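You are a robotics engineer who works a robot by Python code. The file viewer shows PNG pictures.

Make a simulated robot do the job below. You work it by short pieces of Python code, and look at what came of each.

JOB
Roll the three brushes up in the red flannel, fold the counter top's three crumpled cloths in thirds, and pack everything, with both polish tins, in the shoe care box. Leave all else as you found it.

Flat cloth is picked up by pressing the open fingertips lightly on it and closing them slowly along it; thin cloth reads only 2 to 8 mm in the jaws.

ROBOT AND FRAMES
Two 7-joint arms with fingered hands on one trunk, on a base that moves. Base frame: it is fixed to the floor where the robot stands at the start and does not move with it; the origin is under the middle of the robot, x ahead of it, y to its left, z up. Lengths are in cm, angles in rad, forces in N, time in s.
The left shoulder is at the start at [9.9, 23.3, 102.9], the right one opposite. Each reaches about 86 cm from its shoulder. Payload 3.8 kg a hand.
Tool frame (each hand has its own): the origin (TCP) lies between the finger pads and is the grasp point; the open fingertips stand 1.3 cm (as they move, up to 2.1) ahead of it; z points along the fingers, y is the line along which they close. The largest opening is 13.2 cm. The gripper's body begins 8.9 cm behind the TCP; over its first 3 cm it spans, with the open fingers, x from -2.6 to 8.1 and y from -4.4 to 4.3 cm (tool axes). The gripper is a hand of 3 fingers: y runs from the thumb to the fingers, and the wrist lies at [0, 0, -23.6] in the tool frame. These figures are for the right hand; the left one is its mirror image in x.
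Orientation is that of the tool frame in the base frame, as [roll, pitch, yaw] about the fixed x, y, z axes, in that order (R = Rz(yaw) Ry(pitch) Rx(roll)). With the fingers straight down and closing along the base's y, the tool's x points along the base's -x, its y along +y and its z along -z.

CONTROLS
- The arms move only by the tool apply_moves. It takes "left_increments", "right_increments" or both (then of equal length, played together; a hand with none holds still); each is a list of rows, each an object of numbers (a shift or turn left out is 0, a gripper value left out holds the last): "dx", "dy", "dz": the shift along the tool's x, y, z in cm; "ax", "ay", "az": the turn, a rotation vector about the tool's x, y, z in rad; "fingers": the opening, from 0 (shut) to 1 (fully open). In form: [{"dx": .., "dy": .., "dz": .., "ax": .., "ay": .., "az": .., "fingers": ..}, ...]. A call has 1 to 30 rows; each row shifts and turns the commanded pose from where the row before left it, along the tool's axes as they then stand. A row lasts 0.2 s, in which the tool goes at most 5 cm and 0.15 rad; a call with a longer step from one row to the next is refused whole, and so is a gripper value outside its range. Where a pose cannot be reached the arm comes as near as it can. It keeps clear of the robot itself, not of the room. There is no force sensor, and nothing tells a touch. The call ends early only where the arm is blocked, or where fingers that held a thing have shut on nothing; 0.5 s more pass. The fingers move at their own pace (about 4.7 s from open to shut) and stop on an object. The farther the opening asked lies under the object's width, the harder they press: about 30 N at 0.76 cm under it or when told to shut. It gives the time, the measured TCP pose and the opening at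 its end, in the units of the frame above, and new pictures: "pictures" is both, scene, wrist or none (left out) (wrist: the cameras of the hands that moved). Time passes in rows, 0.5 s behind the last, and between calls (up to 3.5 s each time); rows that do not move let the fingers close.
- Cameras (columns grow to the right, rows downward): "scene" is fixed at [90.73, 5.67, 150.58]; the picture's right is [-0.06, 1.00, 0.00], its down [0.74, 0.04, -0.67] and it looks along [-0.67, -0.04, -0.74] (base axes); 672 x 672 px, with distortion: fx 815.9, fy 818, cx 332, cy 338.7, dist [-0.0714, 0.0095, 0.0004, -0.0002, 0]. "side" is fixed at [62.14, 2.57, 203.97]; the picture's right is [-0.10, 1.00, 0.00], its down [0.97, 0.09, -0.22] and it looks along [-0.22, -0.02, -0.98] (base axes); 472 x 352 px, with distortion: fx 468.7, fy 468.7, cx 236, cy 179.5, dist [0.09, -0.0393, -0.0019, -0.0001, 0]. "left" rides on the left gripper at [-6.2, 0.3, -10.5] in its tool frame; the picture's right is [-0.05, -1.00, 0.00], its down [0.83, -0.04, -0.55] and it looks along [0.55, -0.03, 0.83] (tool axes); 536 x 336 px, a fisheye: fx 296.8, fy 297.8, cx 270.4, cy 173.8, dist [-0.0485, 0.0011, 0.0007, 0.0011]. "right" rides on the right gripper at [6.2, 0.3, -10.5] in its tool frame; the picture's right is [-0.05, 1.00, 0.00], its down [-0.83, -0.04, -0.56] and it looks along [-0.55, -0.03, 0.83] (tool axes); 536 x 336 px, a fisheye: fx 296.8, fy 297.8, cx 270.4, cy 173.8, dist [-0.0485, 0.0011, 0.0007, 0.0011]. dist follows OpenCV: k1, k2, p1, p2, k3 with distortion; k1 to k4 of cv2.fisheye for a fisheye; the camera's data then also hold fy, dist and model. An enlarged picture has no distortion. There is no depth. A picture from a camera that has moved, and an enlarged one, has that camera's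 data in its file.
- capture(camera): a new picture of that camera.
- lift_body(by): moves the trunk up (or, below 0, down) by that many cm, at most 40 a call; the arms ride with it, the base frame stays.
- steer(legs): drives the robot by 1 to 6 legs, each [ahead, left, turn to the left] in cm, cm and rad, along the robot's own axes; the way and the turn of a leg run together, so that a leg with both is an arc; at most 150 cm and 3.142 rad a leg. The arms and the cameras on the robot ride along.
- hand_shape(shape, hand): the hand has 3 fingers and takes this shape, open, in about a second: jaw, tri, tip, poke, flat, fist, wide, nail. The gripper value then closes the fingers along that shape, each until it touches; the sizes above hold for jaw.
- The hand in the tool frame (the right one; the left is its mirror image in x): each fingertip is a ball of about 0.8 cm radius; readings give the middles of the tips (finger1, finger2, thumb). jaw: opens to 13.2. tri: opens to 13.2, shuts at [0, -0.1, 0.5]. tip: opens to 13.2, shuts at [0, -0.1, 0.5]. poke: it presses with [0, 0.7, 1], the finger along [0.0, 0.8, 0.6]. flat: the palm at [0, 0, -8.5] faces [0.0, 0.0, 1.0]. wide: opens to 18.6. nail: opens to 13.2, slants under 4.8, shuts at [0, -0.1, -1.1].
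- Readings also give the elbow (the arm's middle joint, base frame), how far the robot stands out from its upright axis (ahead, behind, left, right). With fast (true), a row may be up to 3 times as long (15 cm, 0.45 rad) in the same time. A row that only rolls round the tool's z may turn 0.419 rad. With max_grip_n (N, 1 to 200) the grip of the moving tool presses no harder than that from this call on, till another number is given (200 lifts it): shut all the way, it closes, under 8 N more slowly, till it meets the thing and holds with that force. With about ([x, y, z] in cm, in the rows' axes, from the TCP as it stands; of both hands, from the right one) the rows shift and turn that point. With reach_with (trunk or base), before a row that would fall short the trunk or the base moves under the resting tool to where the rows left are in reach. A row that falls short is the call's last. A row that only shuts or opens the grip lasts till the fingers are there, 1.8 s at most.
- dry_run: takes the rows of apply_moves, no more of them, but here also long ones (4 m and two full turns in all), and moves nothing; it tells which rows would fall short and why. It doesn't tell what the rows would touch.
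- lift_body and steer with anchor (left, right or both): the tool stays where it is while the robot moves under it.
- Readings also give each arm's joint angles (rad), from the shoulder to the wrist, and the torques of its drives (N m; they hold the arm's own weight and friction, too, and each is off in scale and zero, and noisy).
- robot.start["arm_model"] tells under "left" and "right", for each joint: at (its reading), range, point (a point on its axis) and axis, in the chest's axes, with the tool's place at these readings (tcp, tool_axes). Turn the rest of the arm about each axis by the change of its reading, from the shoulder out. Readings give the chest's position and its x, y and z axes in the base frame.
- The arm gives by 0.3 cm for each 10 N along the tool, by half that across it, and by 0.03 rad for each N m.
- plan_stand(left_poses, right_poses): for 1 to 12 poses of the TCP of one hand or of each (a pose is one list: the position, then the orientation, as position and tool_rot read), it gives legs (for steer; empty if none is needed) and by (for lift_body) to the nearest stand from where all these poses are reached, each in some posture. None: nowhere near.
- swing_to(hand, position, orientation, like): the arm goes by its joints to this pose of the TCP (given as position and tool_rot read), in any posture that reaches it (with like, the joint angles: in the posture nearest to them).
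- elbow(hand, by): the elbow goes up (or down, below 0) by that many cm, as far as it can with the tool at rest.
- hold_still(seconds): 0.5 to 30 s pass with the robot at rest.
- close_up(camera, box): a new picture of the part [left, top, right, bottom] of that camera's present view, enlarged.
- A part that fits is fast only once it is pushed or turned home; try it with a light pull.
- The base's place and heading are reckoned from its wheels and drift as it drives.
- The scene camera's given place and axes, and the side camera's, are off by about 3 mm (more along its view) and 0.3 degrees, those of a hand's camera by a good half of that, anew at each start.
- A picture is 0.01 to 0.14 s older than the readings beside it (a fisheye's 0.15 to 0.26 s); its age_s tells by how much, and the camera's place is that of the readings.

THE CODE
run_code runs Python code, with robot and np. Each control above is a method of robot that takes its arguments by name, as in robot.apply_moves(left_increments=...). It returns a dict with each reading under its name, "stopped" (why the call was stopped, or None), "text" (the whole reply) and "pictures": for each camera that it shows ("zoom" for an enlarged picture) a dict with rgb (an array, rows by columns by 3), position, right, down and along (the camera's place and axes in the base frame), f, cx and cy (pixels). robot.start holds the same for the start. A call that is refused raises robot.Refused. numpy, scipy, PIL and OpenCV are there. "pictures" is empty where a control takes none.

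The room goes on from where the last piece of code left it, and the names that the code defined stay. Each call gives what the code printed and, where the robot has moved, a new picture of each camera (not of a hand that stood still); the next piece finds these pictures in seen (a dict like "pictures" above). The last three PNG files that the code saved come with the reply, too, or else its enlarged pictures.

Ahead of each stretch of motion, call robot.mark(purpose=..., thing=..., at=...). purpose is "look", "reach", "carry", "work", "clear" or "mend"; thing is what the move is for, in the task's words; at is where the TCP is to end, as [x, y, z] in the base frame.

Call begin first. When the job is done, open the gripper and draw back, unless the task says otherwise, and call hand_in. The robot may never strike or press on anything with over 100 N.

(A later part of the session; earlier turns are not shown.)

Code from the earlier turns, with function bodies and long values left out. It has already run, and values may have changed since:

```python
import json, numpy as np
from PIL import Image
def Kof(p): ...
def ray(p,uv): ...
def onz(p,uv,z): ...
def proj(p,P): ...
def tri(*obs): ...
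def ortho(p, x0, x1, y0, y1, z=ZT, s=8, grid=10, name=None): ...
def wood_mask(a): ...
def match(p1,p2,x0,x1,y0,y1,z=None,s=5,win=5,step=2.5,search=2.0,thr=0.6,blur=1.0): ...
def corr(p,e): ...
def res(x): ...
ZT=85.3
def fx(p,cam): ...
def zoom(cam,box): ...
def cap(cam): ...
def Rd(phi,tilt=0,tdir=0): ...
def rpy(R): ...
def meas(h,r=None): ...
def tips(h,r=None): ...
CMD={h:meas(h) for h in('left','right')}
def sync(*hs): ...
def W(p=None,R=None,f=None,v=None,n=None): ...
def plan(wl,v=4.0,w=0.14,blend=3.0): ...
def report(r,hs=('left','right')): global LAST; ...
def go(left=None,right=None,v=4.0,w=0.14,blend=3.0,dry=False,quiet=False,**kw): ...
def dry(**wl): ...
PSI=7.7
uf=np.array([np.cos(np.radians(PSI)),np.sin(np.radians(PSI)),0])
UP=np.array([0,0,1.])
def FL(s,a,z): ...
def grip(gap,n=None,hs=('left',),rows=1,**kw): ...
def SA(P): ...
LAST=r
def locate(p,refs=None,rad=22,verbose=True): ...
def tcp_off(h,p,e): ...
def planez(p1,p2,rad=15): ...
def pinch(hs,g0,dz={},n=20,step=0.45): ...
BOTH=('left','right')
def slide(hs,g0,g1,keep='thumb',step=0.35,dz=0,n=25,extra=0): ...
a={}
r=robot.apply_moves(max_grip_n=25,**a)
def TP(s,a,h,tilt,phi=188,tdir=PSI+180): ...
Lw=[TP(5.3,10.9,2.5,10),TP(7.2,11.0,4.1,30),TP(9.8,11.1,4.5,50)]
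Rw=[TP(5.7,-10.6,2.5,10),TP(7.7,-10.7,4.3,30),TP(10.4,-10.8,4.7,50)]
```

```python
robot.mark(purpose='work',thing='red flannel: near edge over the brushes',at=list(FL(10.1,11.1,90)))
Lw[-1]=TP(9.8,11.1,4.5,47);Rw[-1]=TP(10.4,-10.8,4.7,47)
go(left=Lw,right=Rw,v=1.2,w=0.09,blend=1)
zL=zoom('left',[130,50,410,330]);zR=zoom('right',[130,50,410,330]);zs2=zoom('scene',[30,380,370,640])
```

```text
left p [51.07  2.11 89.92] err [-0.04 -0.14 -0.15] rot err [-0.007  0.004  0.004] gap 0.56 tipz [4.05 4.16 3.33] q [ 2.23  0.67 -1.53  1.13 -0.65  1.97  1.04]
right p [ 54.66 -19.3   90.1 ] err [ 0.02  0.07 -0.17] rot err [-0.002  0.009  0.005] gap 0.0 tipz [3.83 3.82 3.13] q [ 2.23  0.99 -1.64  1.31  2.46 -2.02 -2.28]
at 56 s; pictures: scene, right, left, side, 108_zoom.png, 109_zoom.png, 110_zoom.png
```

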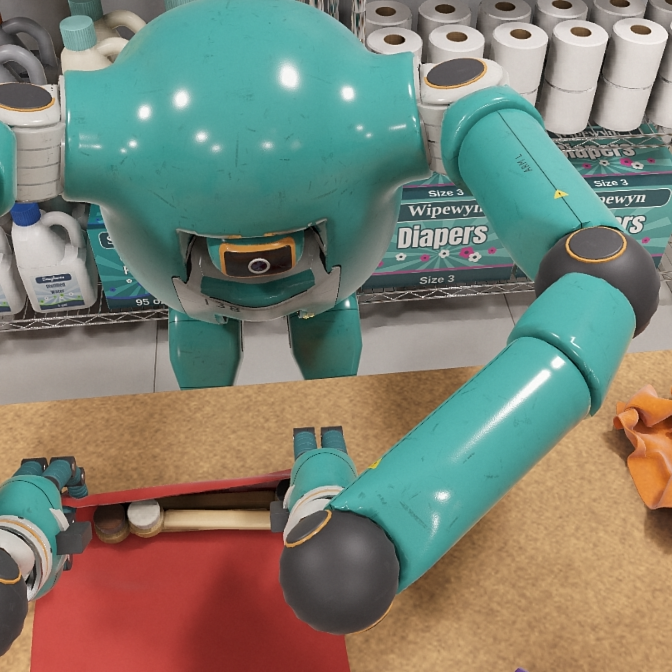

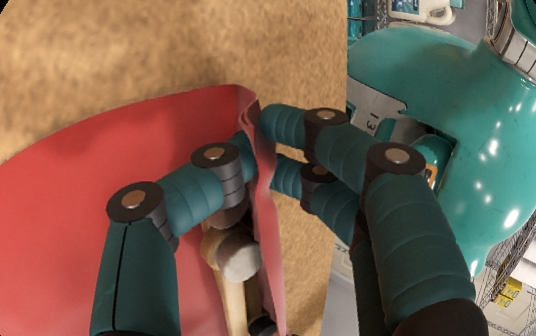

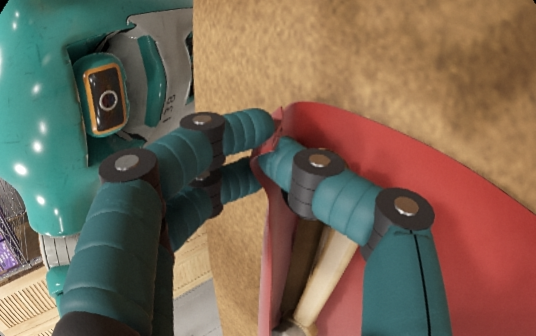

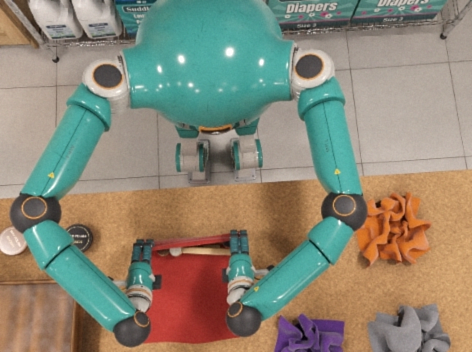

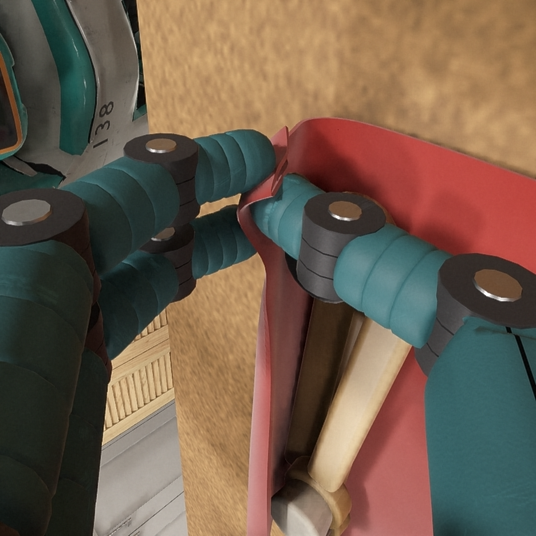

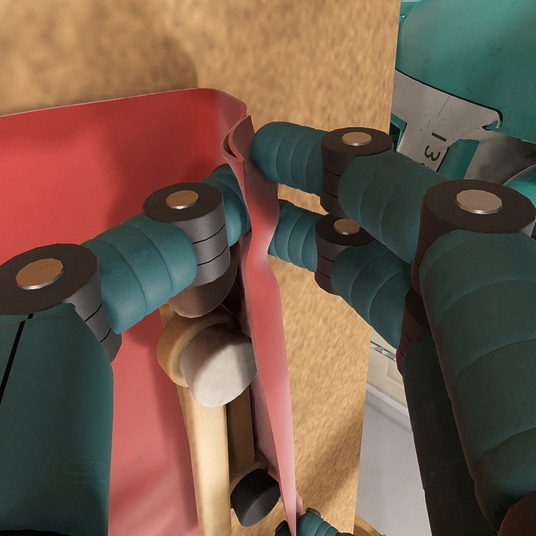

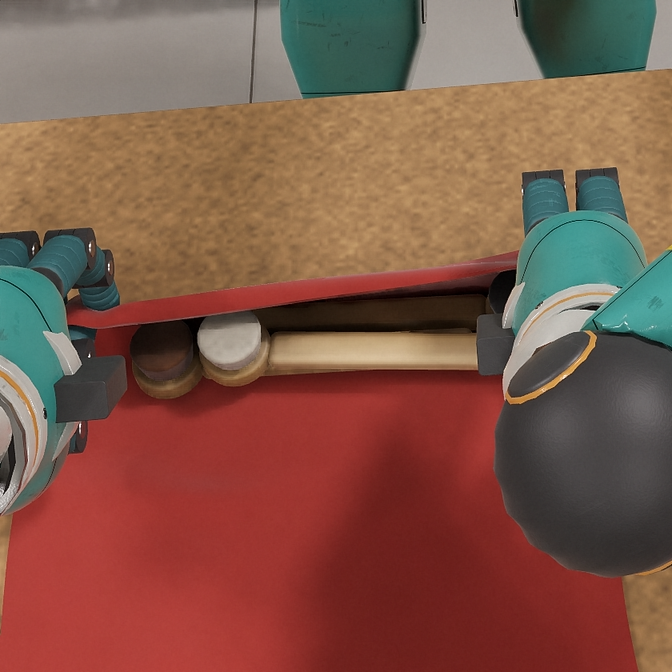

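```python
robot.mark(purpose='work',thing='red flannel: let the flap fall over the brushes',at=list(FL(11,11.1,90)))
go(left=[W(CMD['left'][0]+0.9*uf+0.1*UP,f=2.8,n=6)],right=[W(CMD['right'][0]+0.9*uf+0.1*UP,f=2.8)])
zL=zoom('left',[130,50,410,330]);zR=zoom('right',[130,50,410,330]);zs2=zoom('scene',[30,380,370,640])
```

```text
left p [51.98  2.3  89.98] err [-0.03 -0.07 -0.19] rot err [-0.004  0.001  0.004] gap 2.88 tipz [5.21 5.21 1.86] q [ 2.24  0.65 -1.57  1.08 -0.65  1.99  1.  ]
right p [ 55.6  -19.25  90.15] err [ 0.06 -0.   -0.22] rot err [-0.002  0.005  0.005] gap 2.79 tipz [5.28 5.31 2.04] q [ 2.27  0.96 -1.72  1.25  2.48 -2.02 -2.34]
at 57 s; pictures: scene, right, left, side, 113_zoom.png, 114_zoom.png, 115_zoom.png
```

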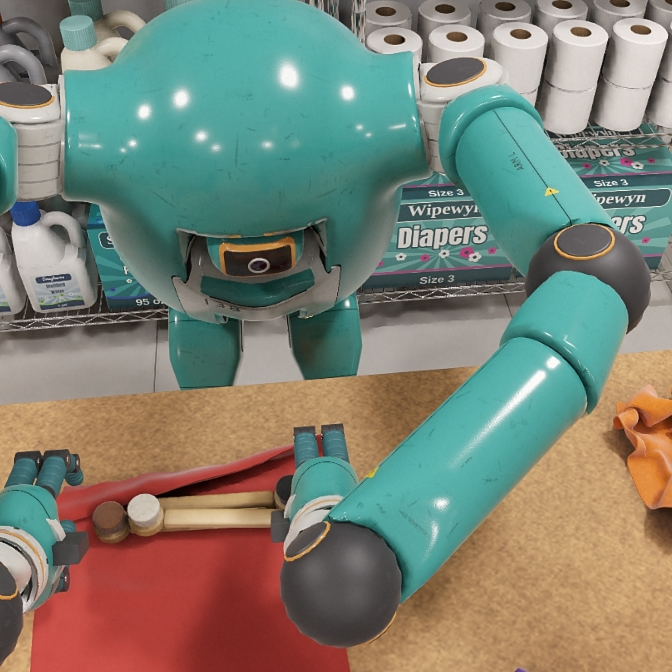

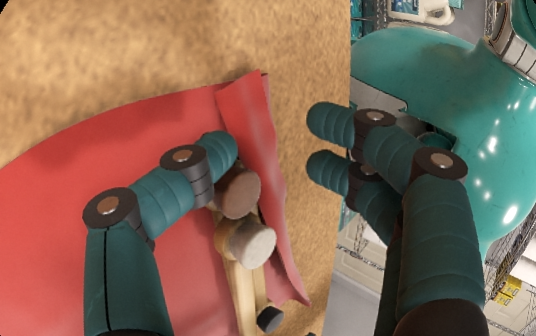

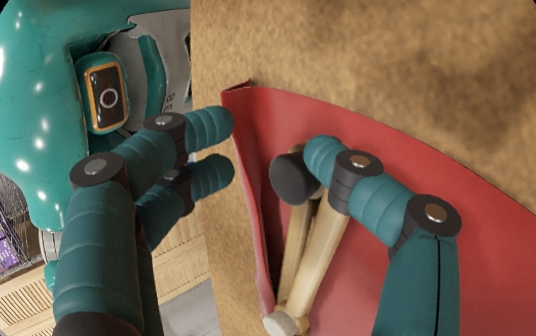

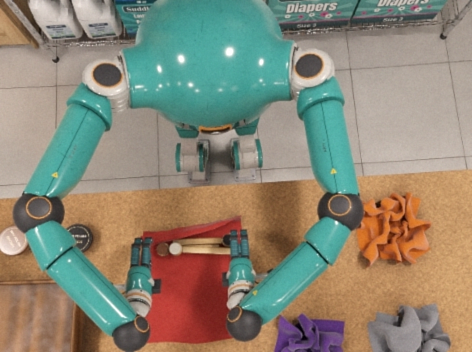

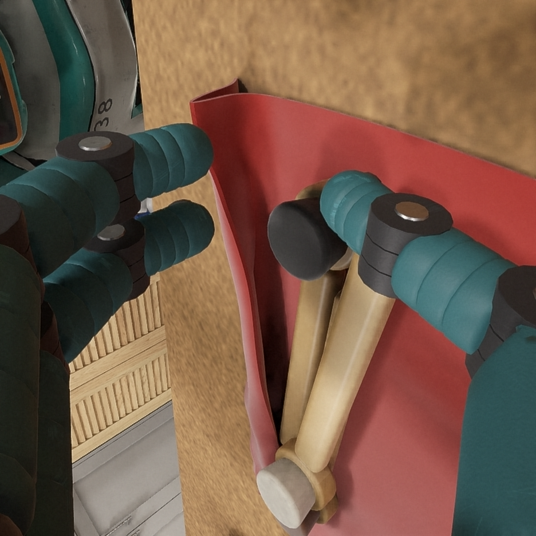

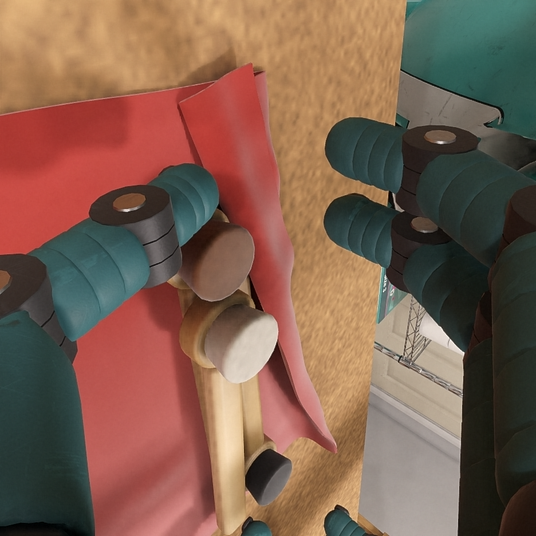

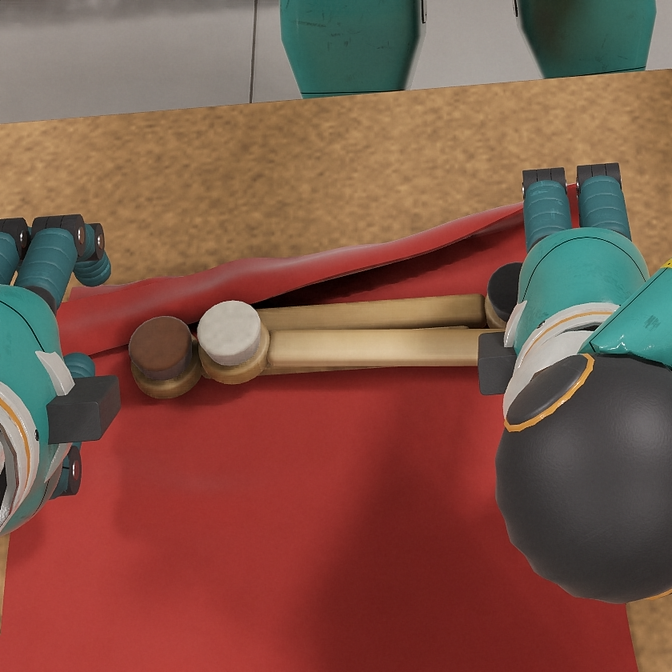

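```python
a=zoom('side',[135,205,255,275]);b=zoom('right',[190,50,310,170]);c=zoom('left',[200,60,320,180])
Image.fromarray(a['rgb']).resize((944,702),Image.LANCZOS).save('a.png');Image.fromarray(b['rgb']).save('b.png');Image.fromarray(c['rgb']).save('c.png')
```

```text
at 57 s; pictures: a.png, b.png, c.png
```

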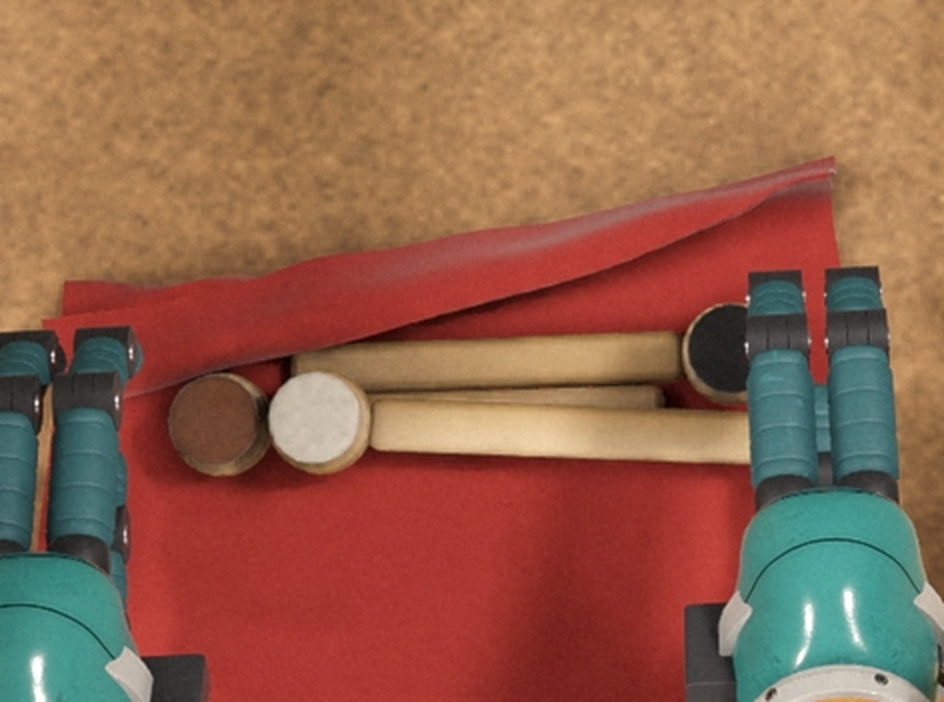

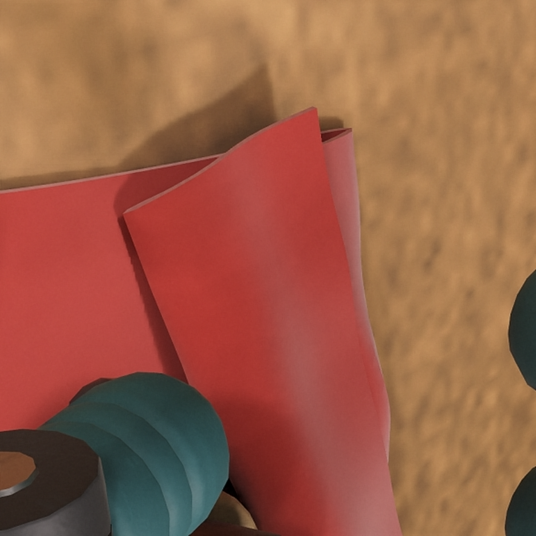

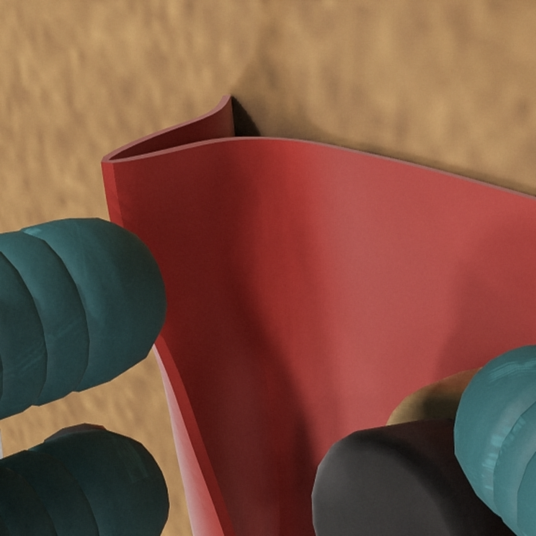

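```python
Dz,Rz,Lz=a,b,c
def T3(*o): X,e=tri(*o);return SA(X)-[0,0,ZT],e
print('R free corner',T3((Dz,(22.5,160)),(Rz,(316,108))),'R lower fold',T3((Dz,(32.5,141)),(Rz,(352,130))))
print('L crease end',T3((Dz,(417,86.5)),(Lz,(103,160))),'L free corner',T3((Dz,(416.5,78.5)),(Lz,(231,96))))
robot.mark(purpose='mend',thing='red flannel: take the hem again',at=list(FL(8,-11,88)))
go(left=[TP(11.5,11.1,7.5,35),W(FL(4.6,10.8,92),Rd(188),3.2)],right=[TP(12,-10.8,7.5,35),W(FL(8.3,-11,92),Rd(188),3.2)],v=3,w=.13)
zL=zoom('left',[130,30,410,310]);zR=zoom('right',[130,30,410,310]);zs2=zoom('scene',[30,380,370,640])
```

```text
R free corner (array([  8.14, -13.17,   0.95]), [0.2, 0.2]) R lower fold (array([  6.92, -12.6 ,   0.42]), [0.15, 0.15])
L crease end (array([ 4.94, 11.98,  3.06]), [0.2, 0.2]) L free corner (array([ 3.97, 12.08,  0.06]), [0.14, 0.14])
left p [45.75  1.17 91.77] err [ 0.04 -0.05 -0.23] rot err [-0.004 -0.002  0.002] gap 3.19 tipz [5.19 5.19 5.29] q [ 2.58  0.98 -1.56  2.06 -1.09  1.41  1.55]
right p [ 52.42 -19.85  91.85] err [ 0.12  0.04 -0.15] rot err [ 0.003  0.002 -0.004] gap 3.1 tipz [5.26 5.08 5.42] q [ 2.56  1.38 -1.66  2.12  2.01 -1.48 -1.92]
at 59 s; pictures: scene, right, left, side, 121_zoom.png, 122_zoom.png, 123_zoom.png
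```

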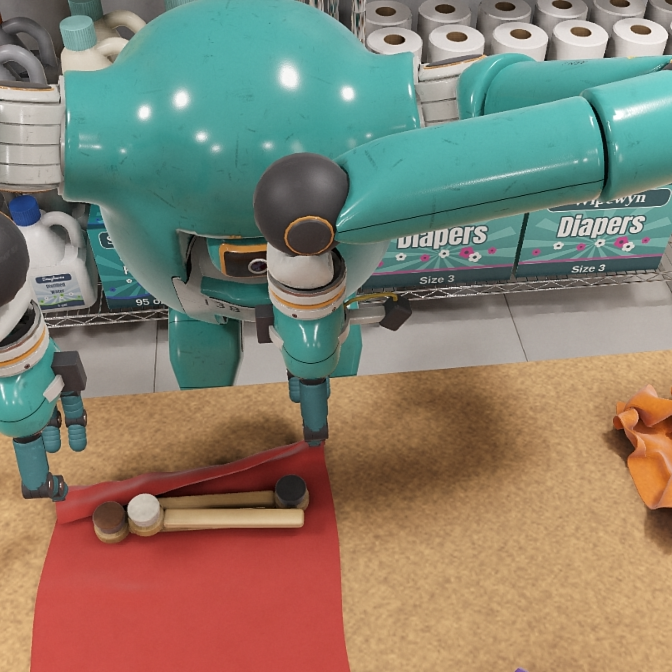

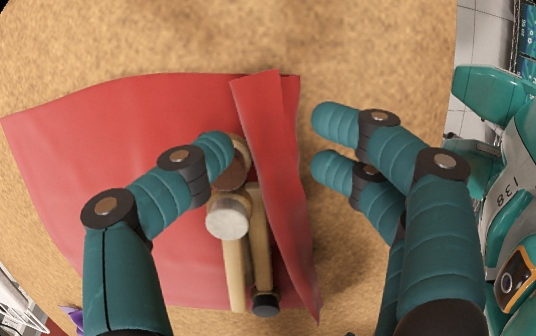

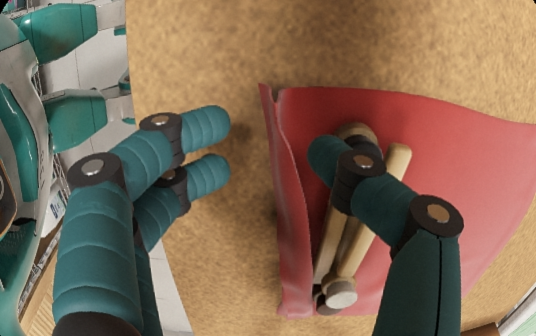

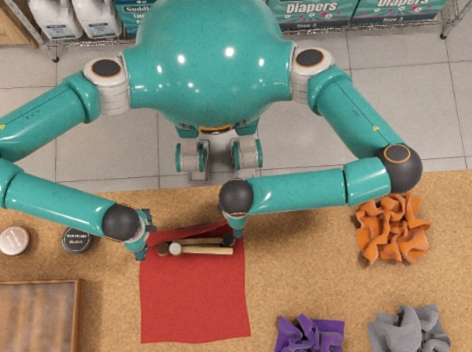

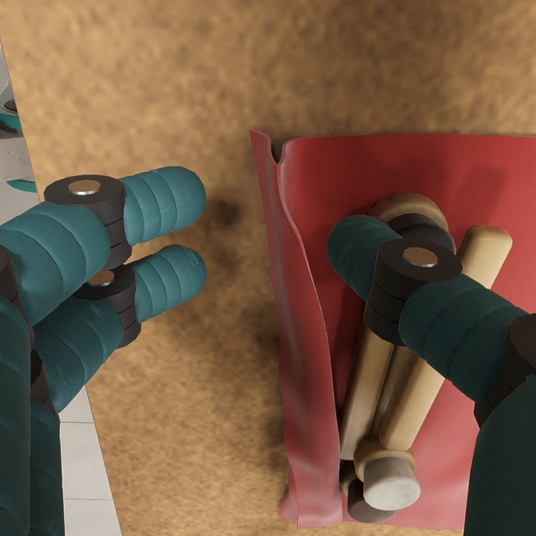

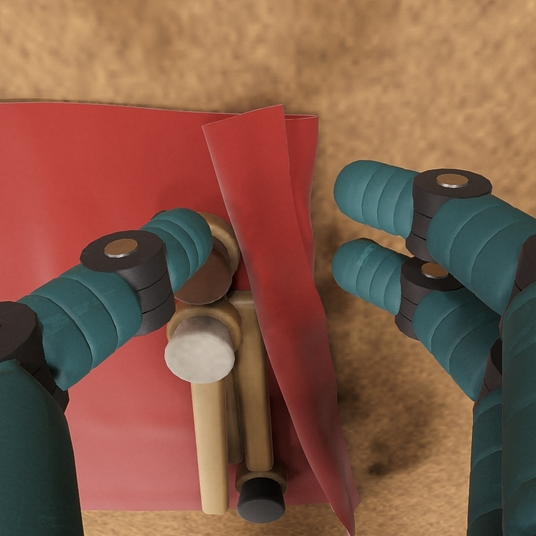

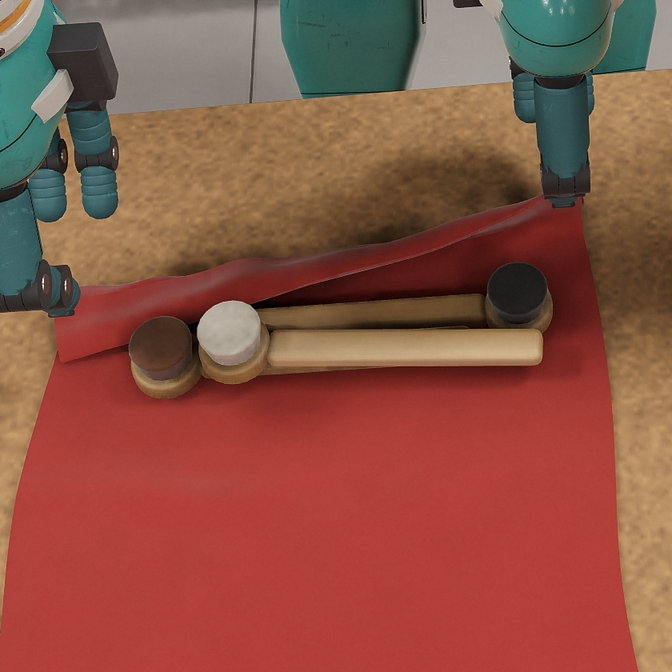

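```python
sync()
print('crease',proj(zL,FL(4.94,11.98,ZT+3.06)),'corner',proj(zL,FL(3.97,12.08,ZT+.06)))
print('L top',T3((Lz,(103,160)),(zL,(251,130))),'L other',T3((Lz,(231,96)),(zL,(251,130))),T3((Lz,(103,160)),(zL,(278,163))))
print('R far end',T3((Rz,(124,214)),(zR,(204,126))),'R near',T3((Rz,(316,108)),(zR,(283,103))),'R low',T3((Rz,(352,130)),(zR,(319,116))))
a=zoom('left',[235,70,315,150]);b=zoom('right',[220,55,310,145]);c=zoom('scene',[40,460,130,550])
Image.fromarray(a['rgb']).save('a.png');Image.fromarray(b['rgb']).save('b.png');Image.fromarray(c['rgb']).save('c.png')
```

```text
crease [278.44561648 157.48024289] corner [250.21028999 124.39396665]
L top (array([ 4.16, 12.  ,  2.38]), [0.55, 0.55]) L other (array([ 4.  , 11.9 ,  0.03]), [0.03, 0.03]) (array([ 4.94, 11.76,  2.99]), [0.01, 0.01])
R far end (array([ 10.59, -12.5 ,   0.12]), [0.02, 0.02]) R near (array([  7.72, -13.27,   0.67]), [0.04, 0.04]) R low (array([  6.44, -12.63,   0.07]), [0.03, 0.03])
at 59 s; pictures: a.png, b.png, c.png
```

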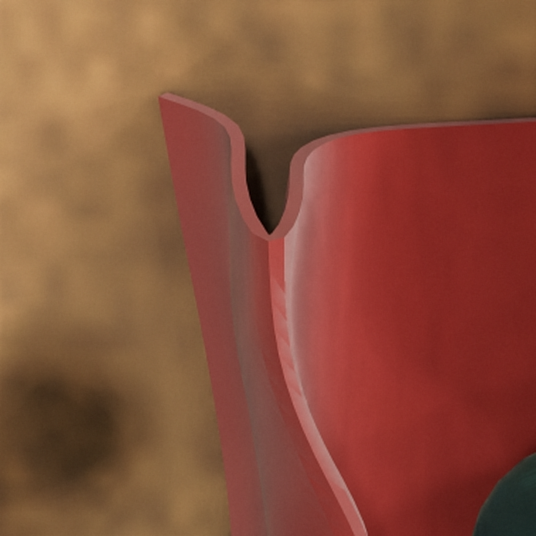

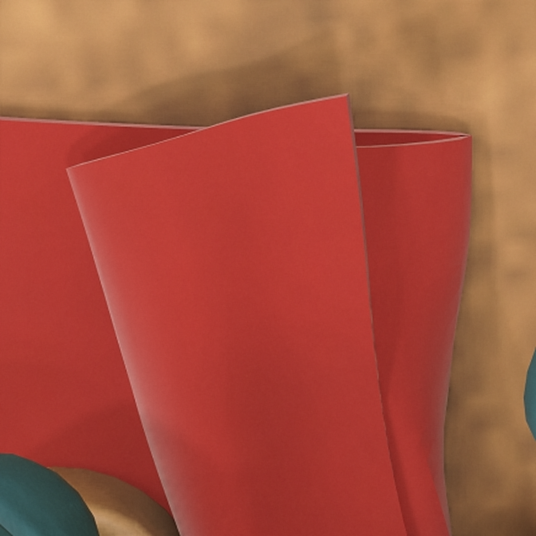

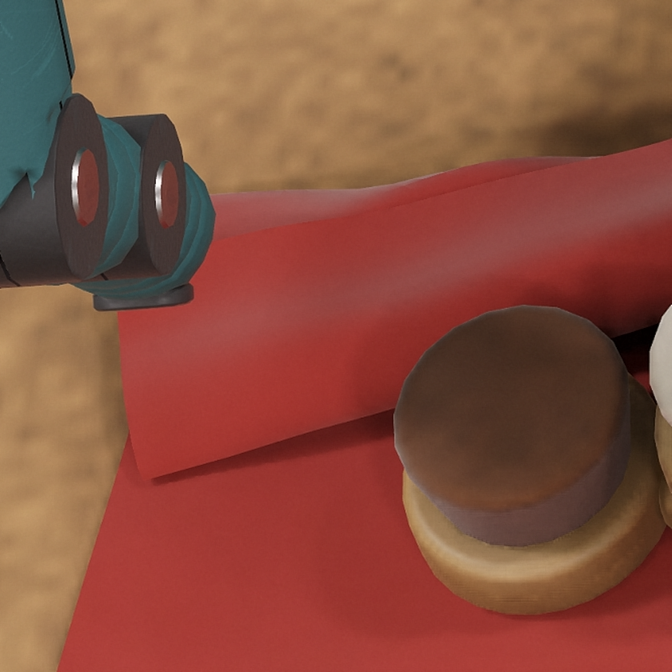

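```python
print('L edge',[SA(onz(zL,uv,ZT+.1)) for uv in((251,130),(265,220),(277,300),(279,380),(286,450))])
print('L crease',[SA(onz(zL,uv,ZT+h)) for uv,h in(((285,205),2.8),((303,250),2.6),((326,330),2.2),((335,420),1.5))])
print('R edge',[SA(onz(zR,uv,ZT+h)) for uv,h in(((283,103),.67),((290,200),.6),((305,265),.5),((326,320),.2),((337,400),.1))])
print('R crease',[SA(onz(zR,uv,ZT+h)) for uv,h in(((204,126),.2),((226,200),.5),((247,270),.9),((270,360),1.3))])
print('R low',[SA(onz(zR,uv,ZT+h)) for uv,h in(((319,116),.1),((312,220),.2),((315,280),.2))])
print('R brushes',SA(onz(zR,(200,349),ZT+3.6)),SA(onz(zR,(245,293),ZT+1.1)),SA(onz(zR,(238,250),ZT+1.)))
dry(left=[W(FL(5,9,87),Rd(103)),W(FL(.5,9,86.7),Rd(98)),W(FL(.5,7.3,86.7)),W(FL(9,7.3,93),Rd(98,20,188)),W(FL(15,7.3,88),Rd(98,35,188))],
    right=[W(FL(8,-9,87),Rd(105)),W(FL(.5,-9,86.7),Rd(98)),W(FL(.5,-7.3,86.7)),W(FL(9,-7.3,93),Rd(98,20,188)),W(FL(15,-7.3,88),Rd(98,35,188))])
```

```text
L edge [array([ 4.01, 11.89, 85.4 ]), array([ 4.72,  8.31, 85.4 ]), array([ 5.49,  4.32, 85.4 ]), array([ 5.96, -0.8 , 85.4 ]), array([ 6.79, -6.55, 85.4 ])]
L crease [array([ 5.29, 10.28, 88.1 ]), array([ 6.09,  8.47, 87.9 ]), array([ 7.49,  4.46, 87.5 ]), array([ 8.87, -2.02, 86.8 ])]
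R edge [array([  7.72, -13.31,  85.97]), array([ 7.56, -9.69, 85.9 ]), array([ 6.99, -6.63, 85.8 ]), array([ 6.01, -3.34, 85.5 ]), array([ 5.29,  2.3 , 85.4 ])]
R crease [array([ 10.57, -12.54,  85.5 ]), array([10.03, -9.77, 85.8 ]), array([ 9.43, -6.76, 86.2 ]), array([ 8.7 , -1.98, 86.6 ])]
R low [array([  6.44, -12.67,  85.4 ]), array([ 6.68, -8.59, 85.5 ]), array([ 6.54, -5.64, 85.5 ])]
R brushes [11.3  -4.93 88.9 ] [ 9.58 -5.73 86.4 ] [ 9.71 -7.8  86.3 ]
every row is in reach
left fingertips at the last pose, as now bent (base frame): [[56.8, 1.6, 86.9], [54.8, 1.4, 88.3], [56.5, -3.3, 87.7]]
right fingertips at the last pose, as now bent (base frame): [[56.8, -13.2, 88.2], [58.7, -12.9, 86.8], [58.5, -17.9, 87.6]]
at 59 s; pictures: scene, side
```

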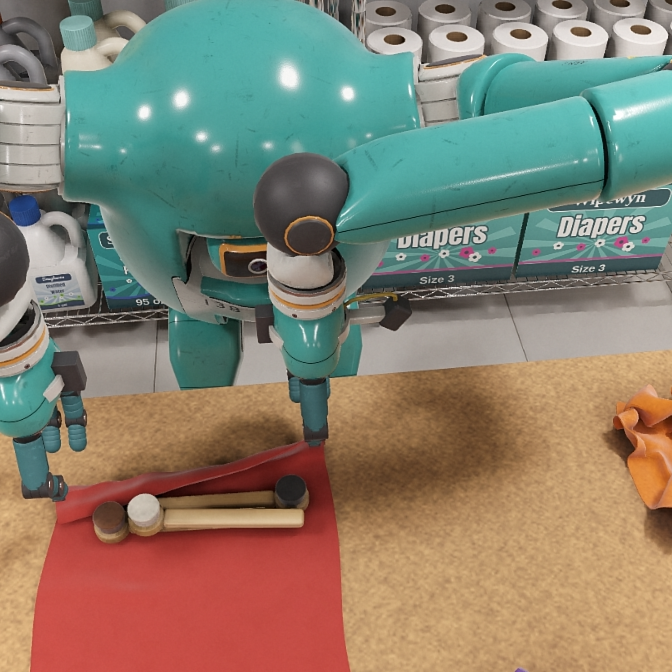

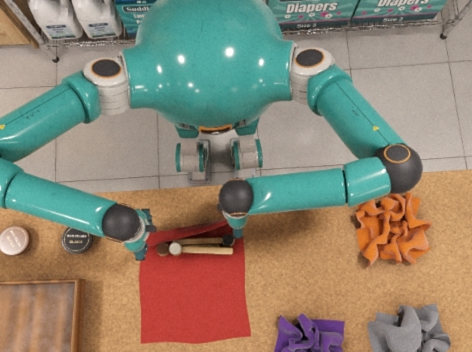

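```python
robot.mark(purpose='mend',thing='red flannel: draw the flap flat',at=list(FL(0.5,8.8,86.6)))
go(left=[W(FL(4.5,8.6,89),f=1.3,v=1.5),W(FL(4.9,8.6,87.3),v=1),W(FL(4.3,8.6,86.55),v=.6)],right=[W(FL(8.0,-10.8,89),f=1.3),W(FL(7.6,-10.8,87.3)),W(FL(7.3,-10.8,86.55))],blend=.5,max_grip_n=10)
zL=zoom('left',[130,30,410,310]);zR=zoom('right',[130,30,410,310]);print(SA(tips('left')[2]),SA(tips('right')[2]),SA(tips('left')[0]),SA(tips('right')[0]))
```

```text
left p [45.75 -0.98 86.78] err [0.04 0.02 0.23] rot err [ 0.001 -0.004  0.   ] gap 1.36 tipz [0.18 0.12 0.25] q [ 2.52  0.89 -1.62  2.08 -1.2   1.3   1.63]
right p [ 51.29 -19.83  86.79] err [ 0.01 -0.01  0.24] rot err [ 0.002 -0.005 -0.001] gap 1.33 tipz [0.23 0.22 0.33] q [ 2.46  1.38 -1.68  2.22  1.9  -1.38 -1.84]
[ 5.97  8.65 86.35] [  8.86 -10.81  86.43] [ 2.89  9.78 86.28] [  5.92 -12.04  86.33]
at 61 s; pictures: scene, right, left, side, 131_zoom.png, 132_zoom.png
```

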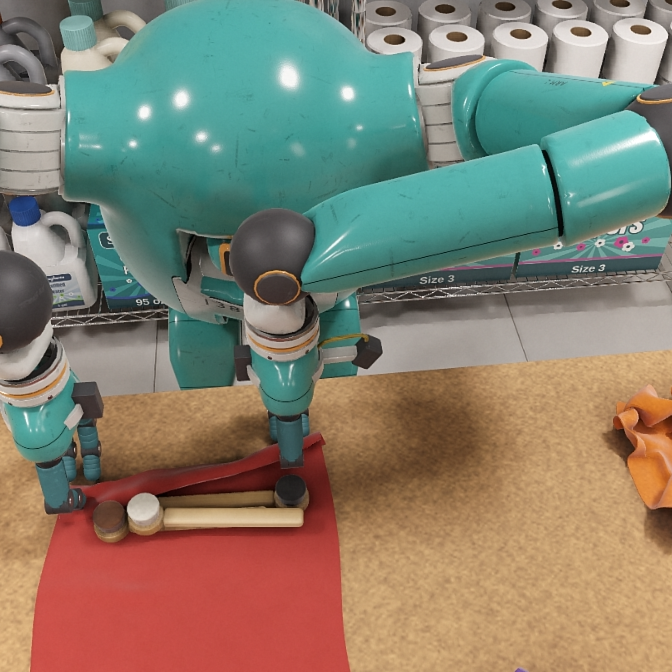

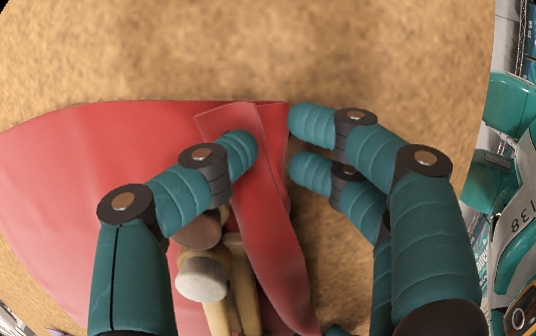

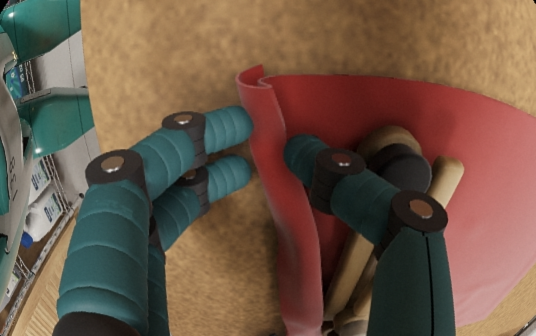

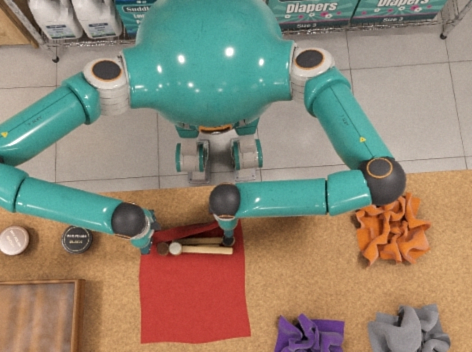

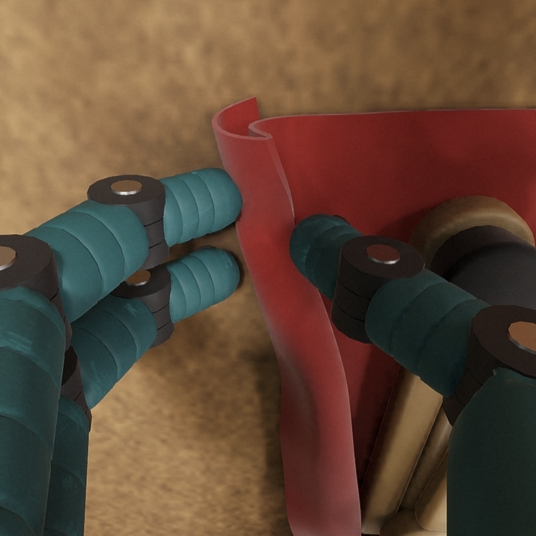

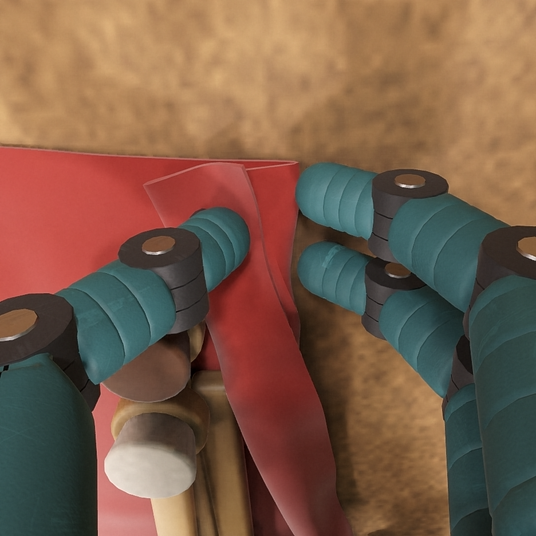

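```python
go(right=[W(FL(2.3,-10.6,86.58),v=1.0)])
zR=zoom('right',[130,30,410,310]);zs2=zoom('scene',[30,380,370,640])
```

```text
right p [ 46.43 -20.38  86.66] err [ 0.13 -0.08  0.08] rot err [ 0.002 -0.006 -0.001] gap 1.21 tipz [0.1  0.09 0.15] q [ 2.5   1.42 -1.68  2.39  1.91 -1.36 -1.71]
at 63 s; pictures: scene, right, side, 135_zoom.png, 136_zoom.png
```

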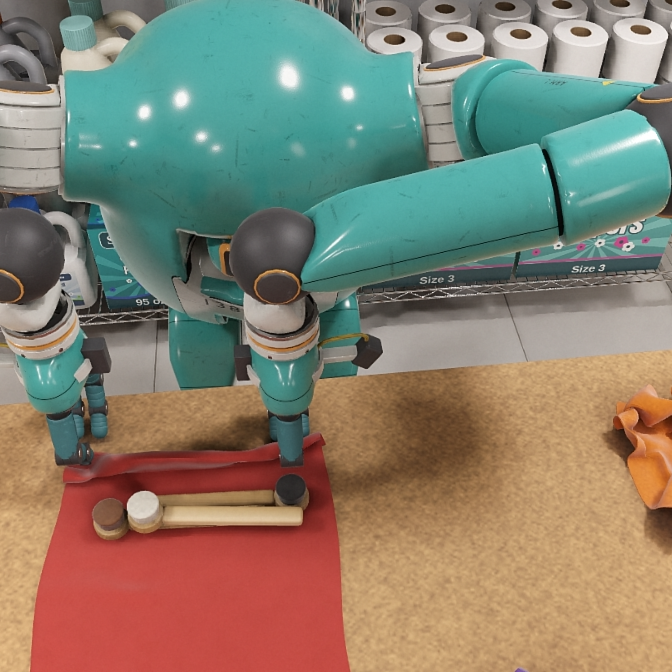

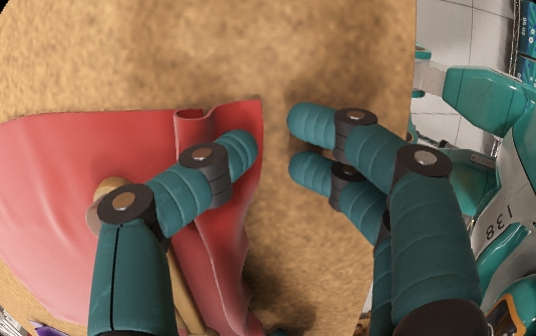

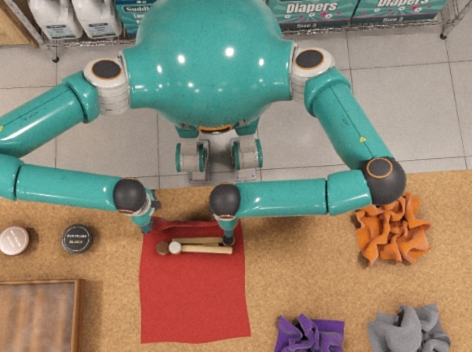

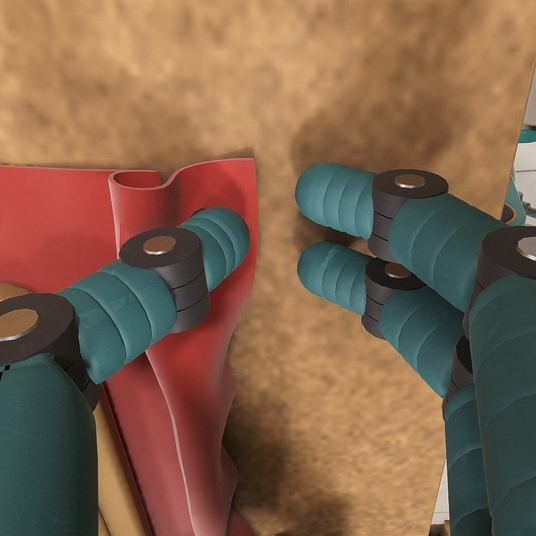

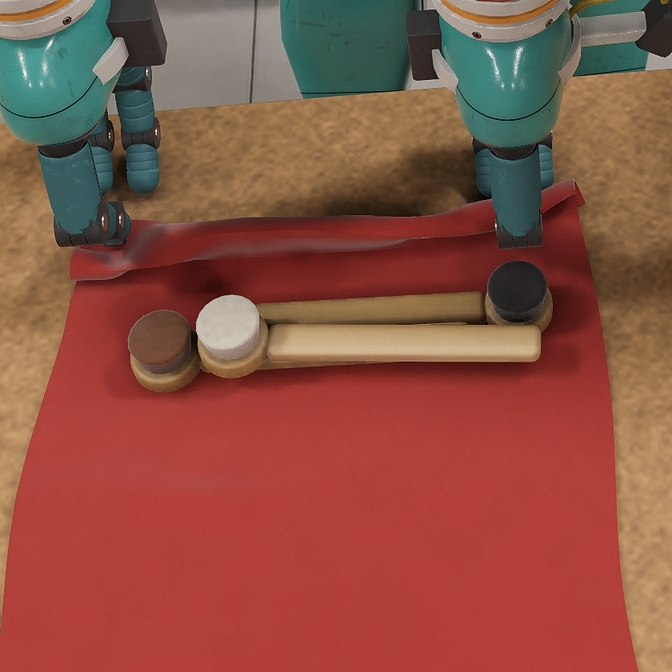

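```python
go(right=[W(FL(-1.5,-10.7,86.5),v=1.0)])
zR=zoom('right',[130,30,410,310]);zs2=zoom('scene',[30,380,370,640]);zL=zoom('left',[130,30,410,310])
```

```text
right p [ 42.56 -20.84  86.59] err [0.01 0.06 0.09] rot err [ 0.002 -0.007  0.009] gap 1.36 tipz [0.03 0.02 0.16] q [ 2.96  1.37 -2.18  2.51  1.97 -1.12 -1.71]
at 64 s; pictures: scene, right, side, 139_zoom.png, 140_zoom.png, 141_zoom.png
```

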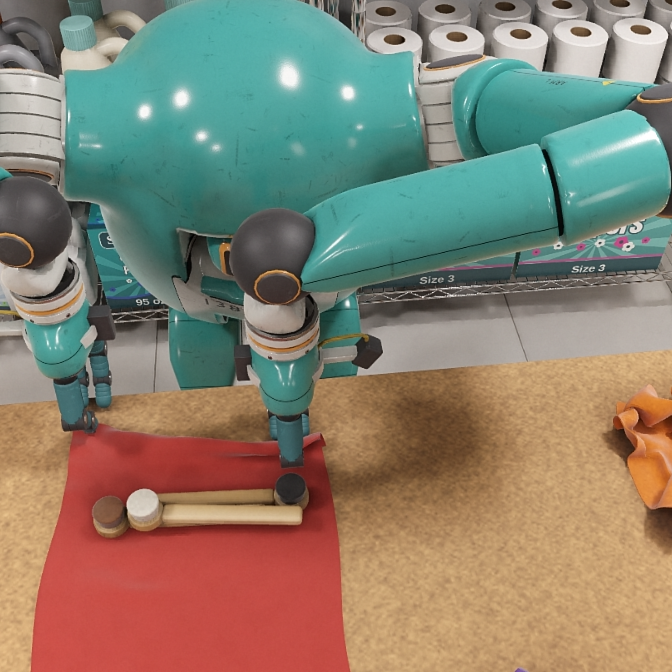

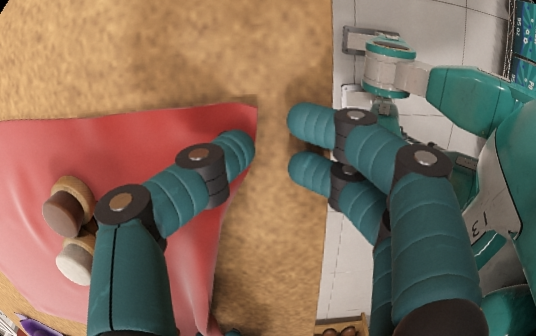

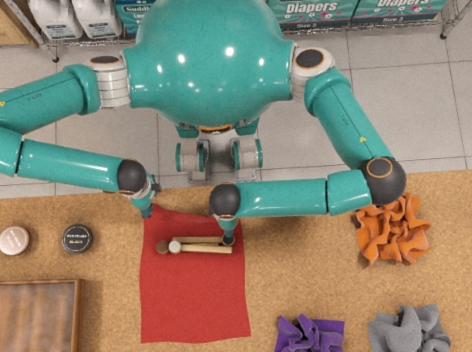

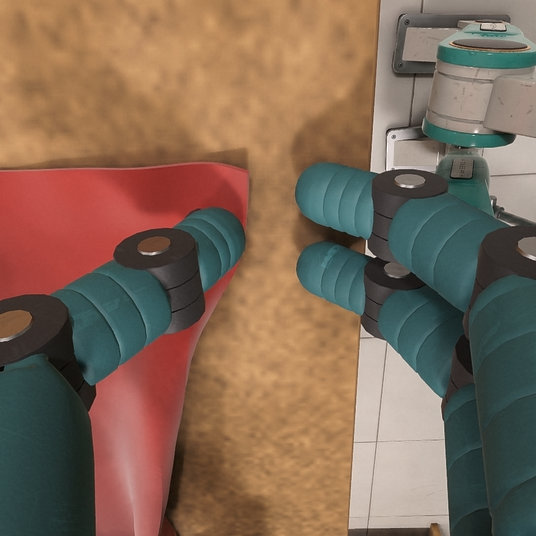

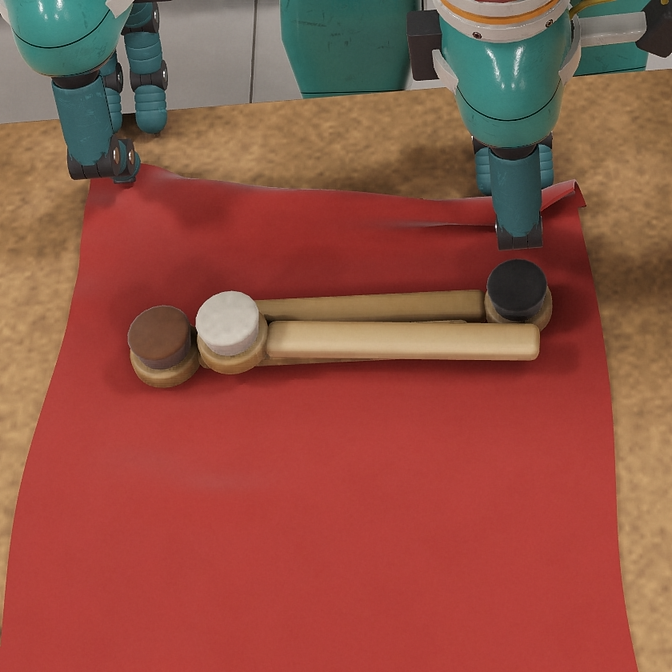

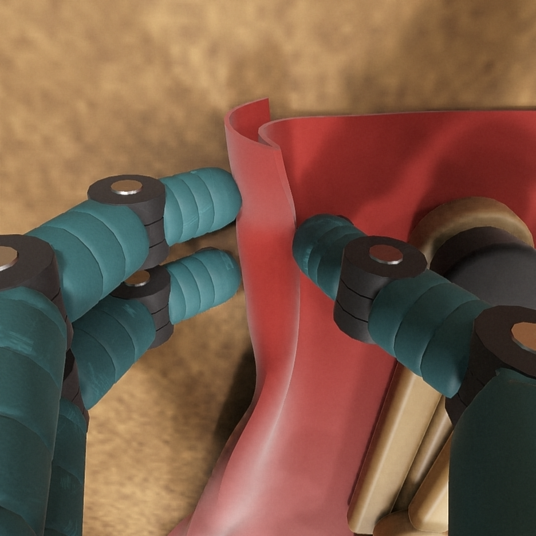

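```python
robot.mark(purpose='mend',thing='red flannel: draw the left end flat',at=list(FL(1,7.5,86.8)))
go(left=[W(FL(4.3,8.6,90.5),v=2),W(FL(4.3,7.3,90.5),Rd(98,8,278),4.3)],right=[W(FL(-0.5,-10.5,89.5)),W(FL(.6,-9.1,89.5),Rd(98),4.3)],blend=1.5)
zR=zoom('right',[130,30,410,310]);zs2=zoom('scene',[30,380,370,640]);zL=zoom('left',[130,30,410,310])
print([SA(t) for t in tips('left')])
```

```text
left p [45.85 -2.29 90.56] err [-0.03 -0.    0.06] rot err [ 0.002  0.005 -0.005] gap 4.19 tipz [3.42 3.47 4.48] q [ 2.37  0.95 -1.34  2.08 -1.21  1.4   0.06]
right p [ 44.36 -19.09  89.5 ] err [-0.05 -0.05  0.  ] rot err [-0.003 -0.005  0.005] gap 4.28 tipz [2.88 2.87 3.08] q [ 2.61  1.39 -1.66  2.41  2.01 -1.38 -0.09]
[array([ 5.5 , 10.16, 89.52]), array([ 3.06, 10.16, 89.57]), array([ 4.32,  4.24, 90.58])]
at 67 s; pictures: scene, right, left, side, 144_zoom.png, 145_zoom.png, 146_zoom.png
```

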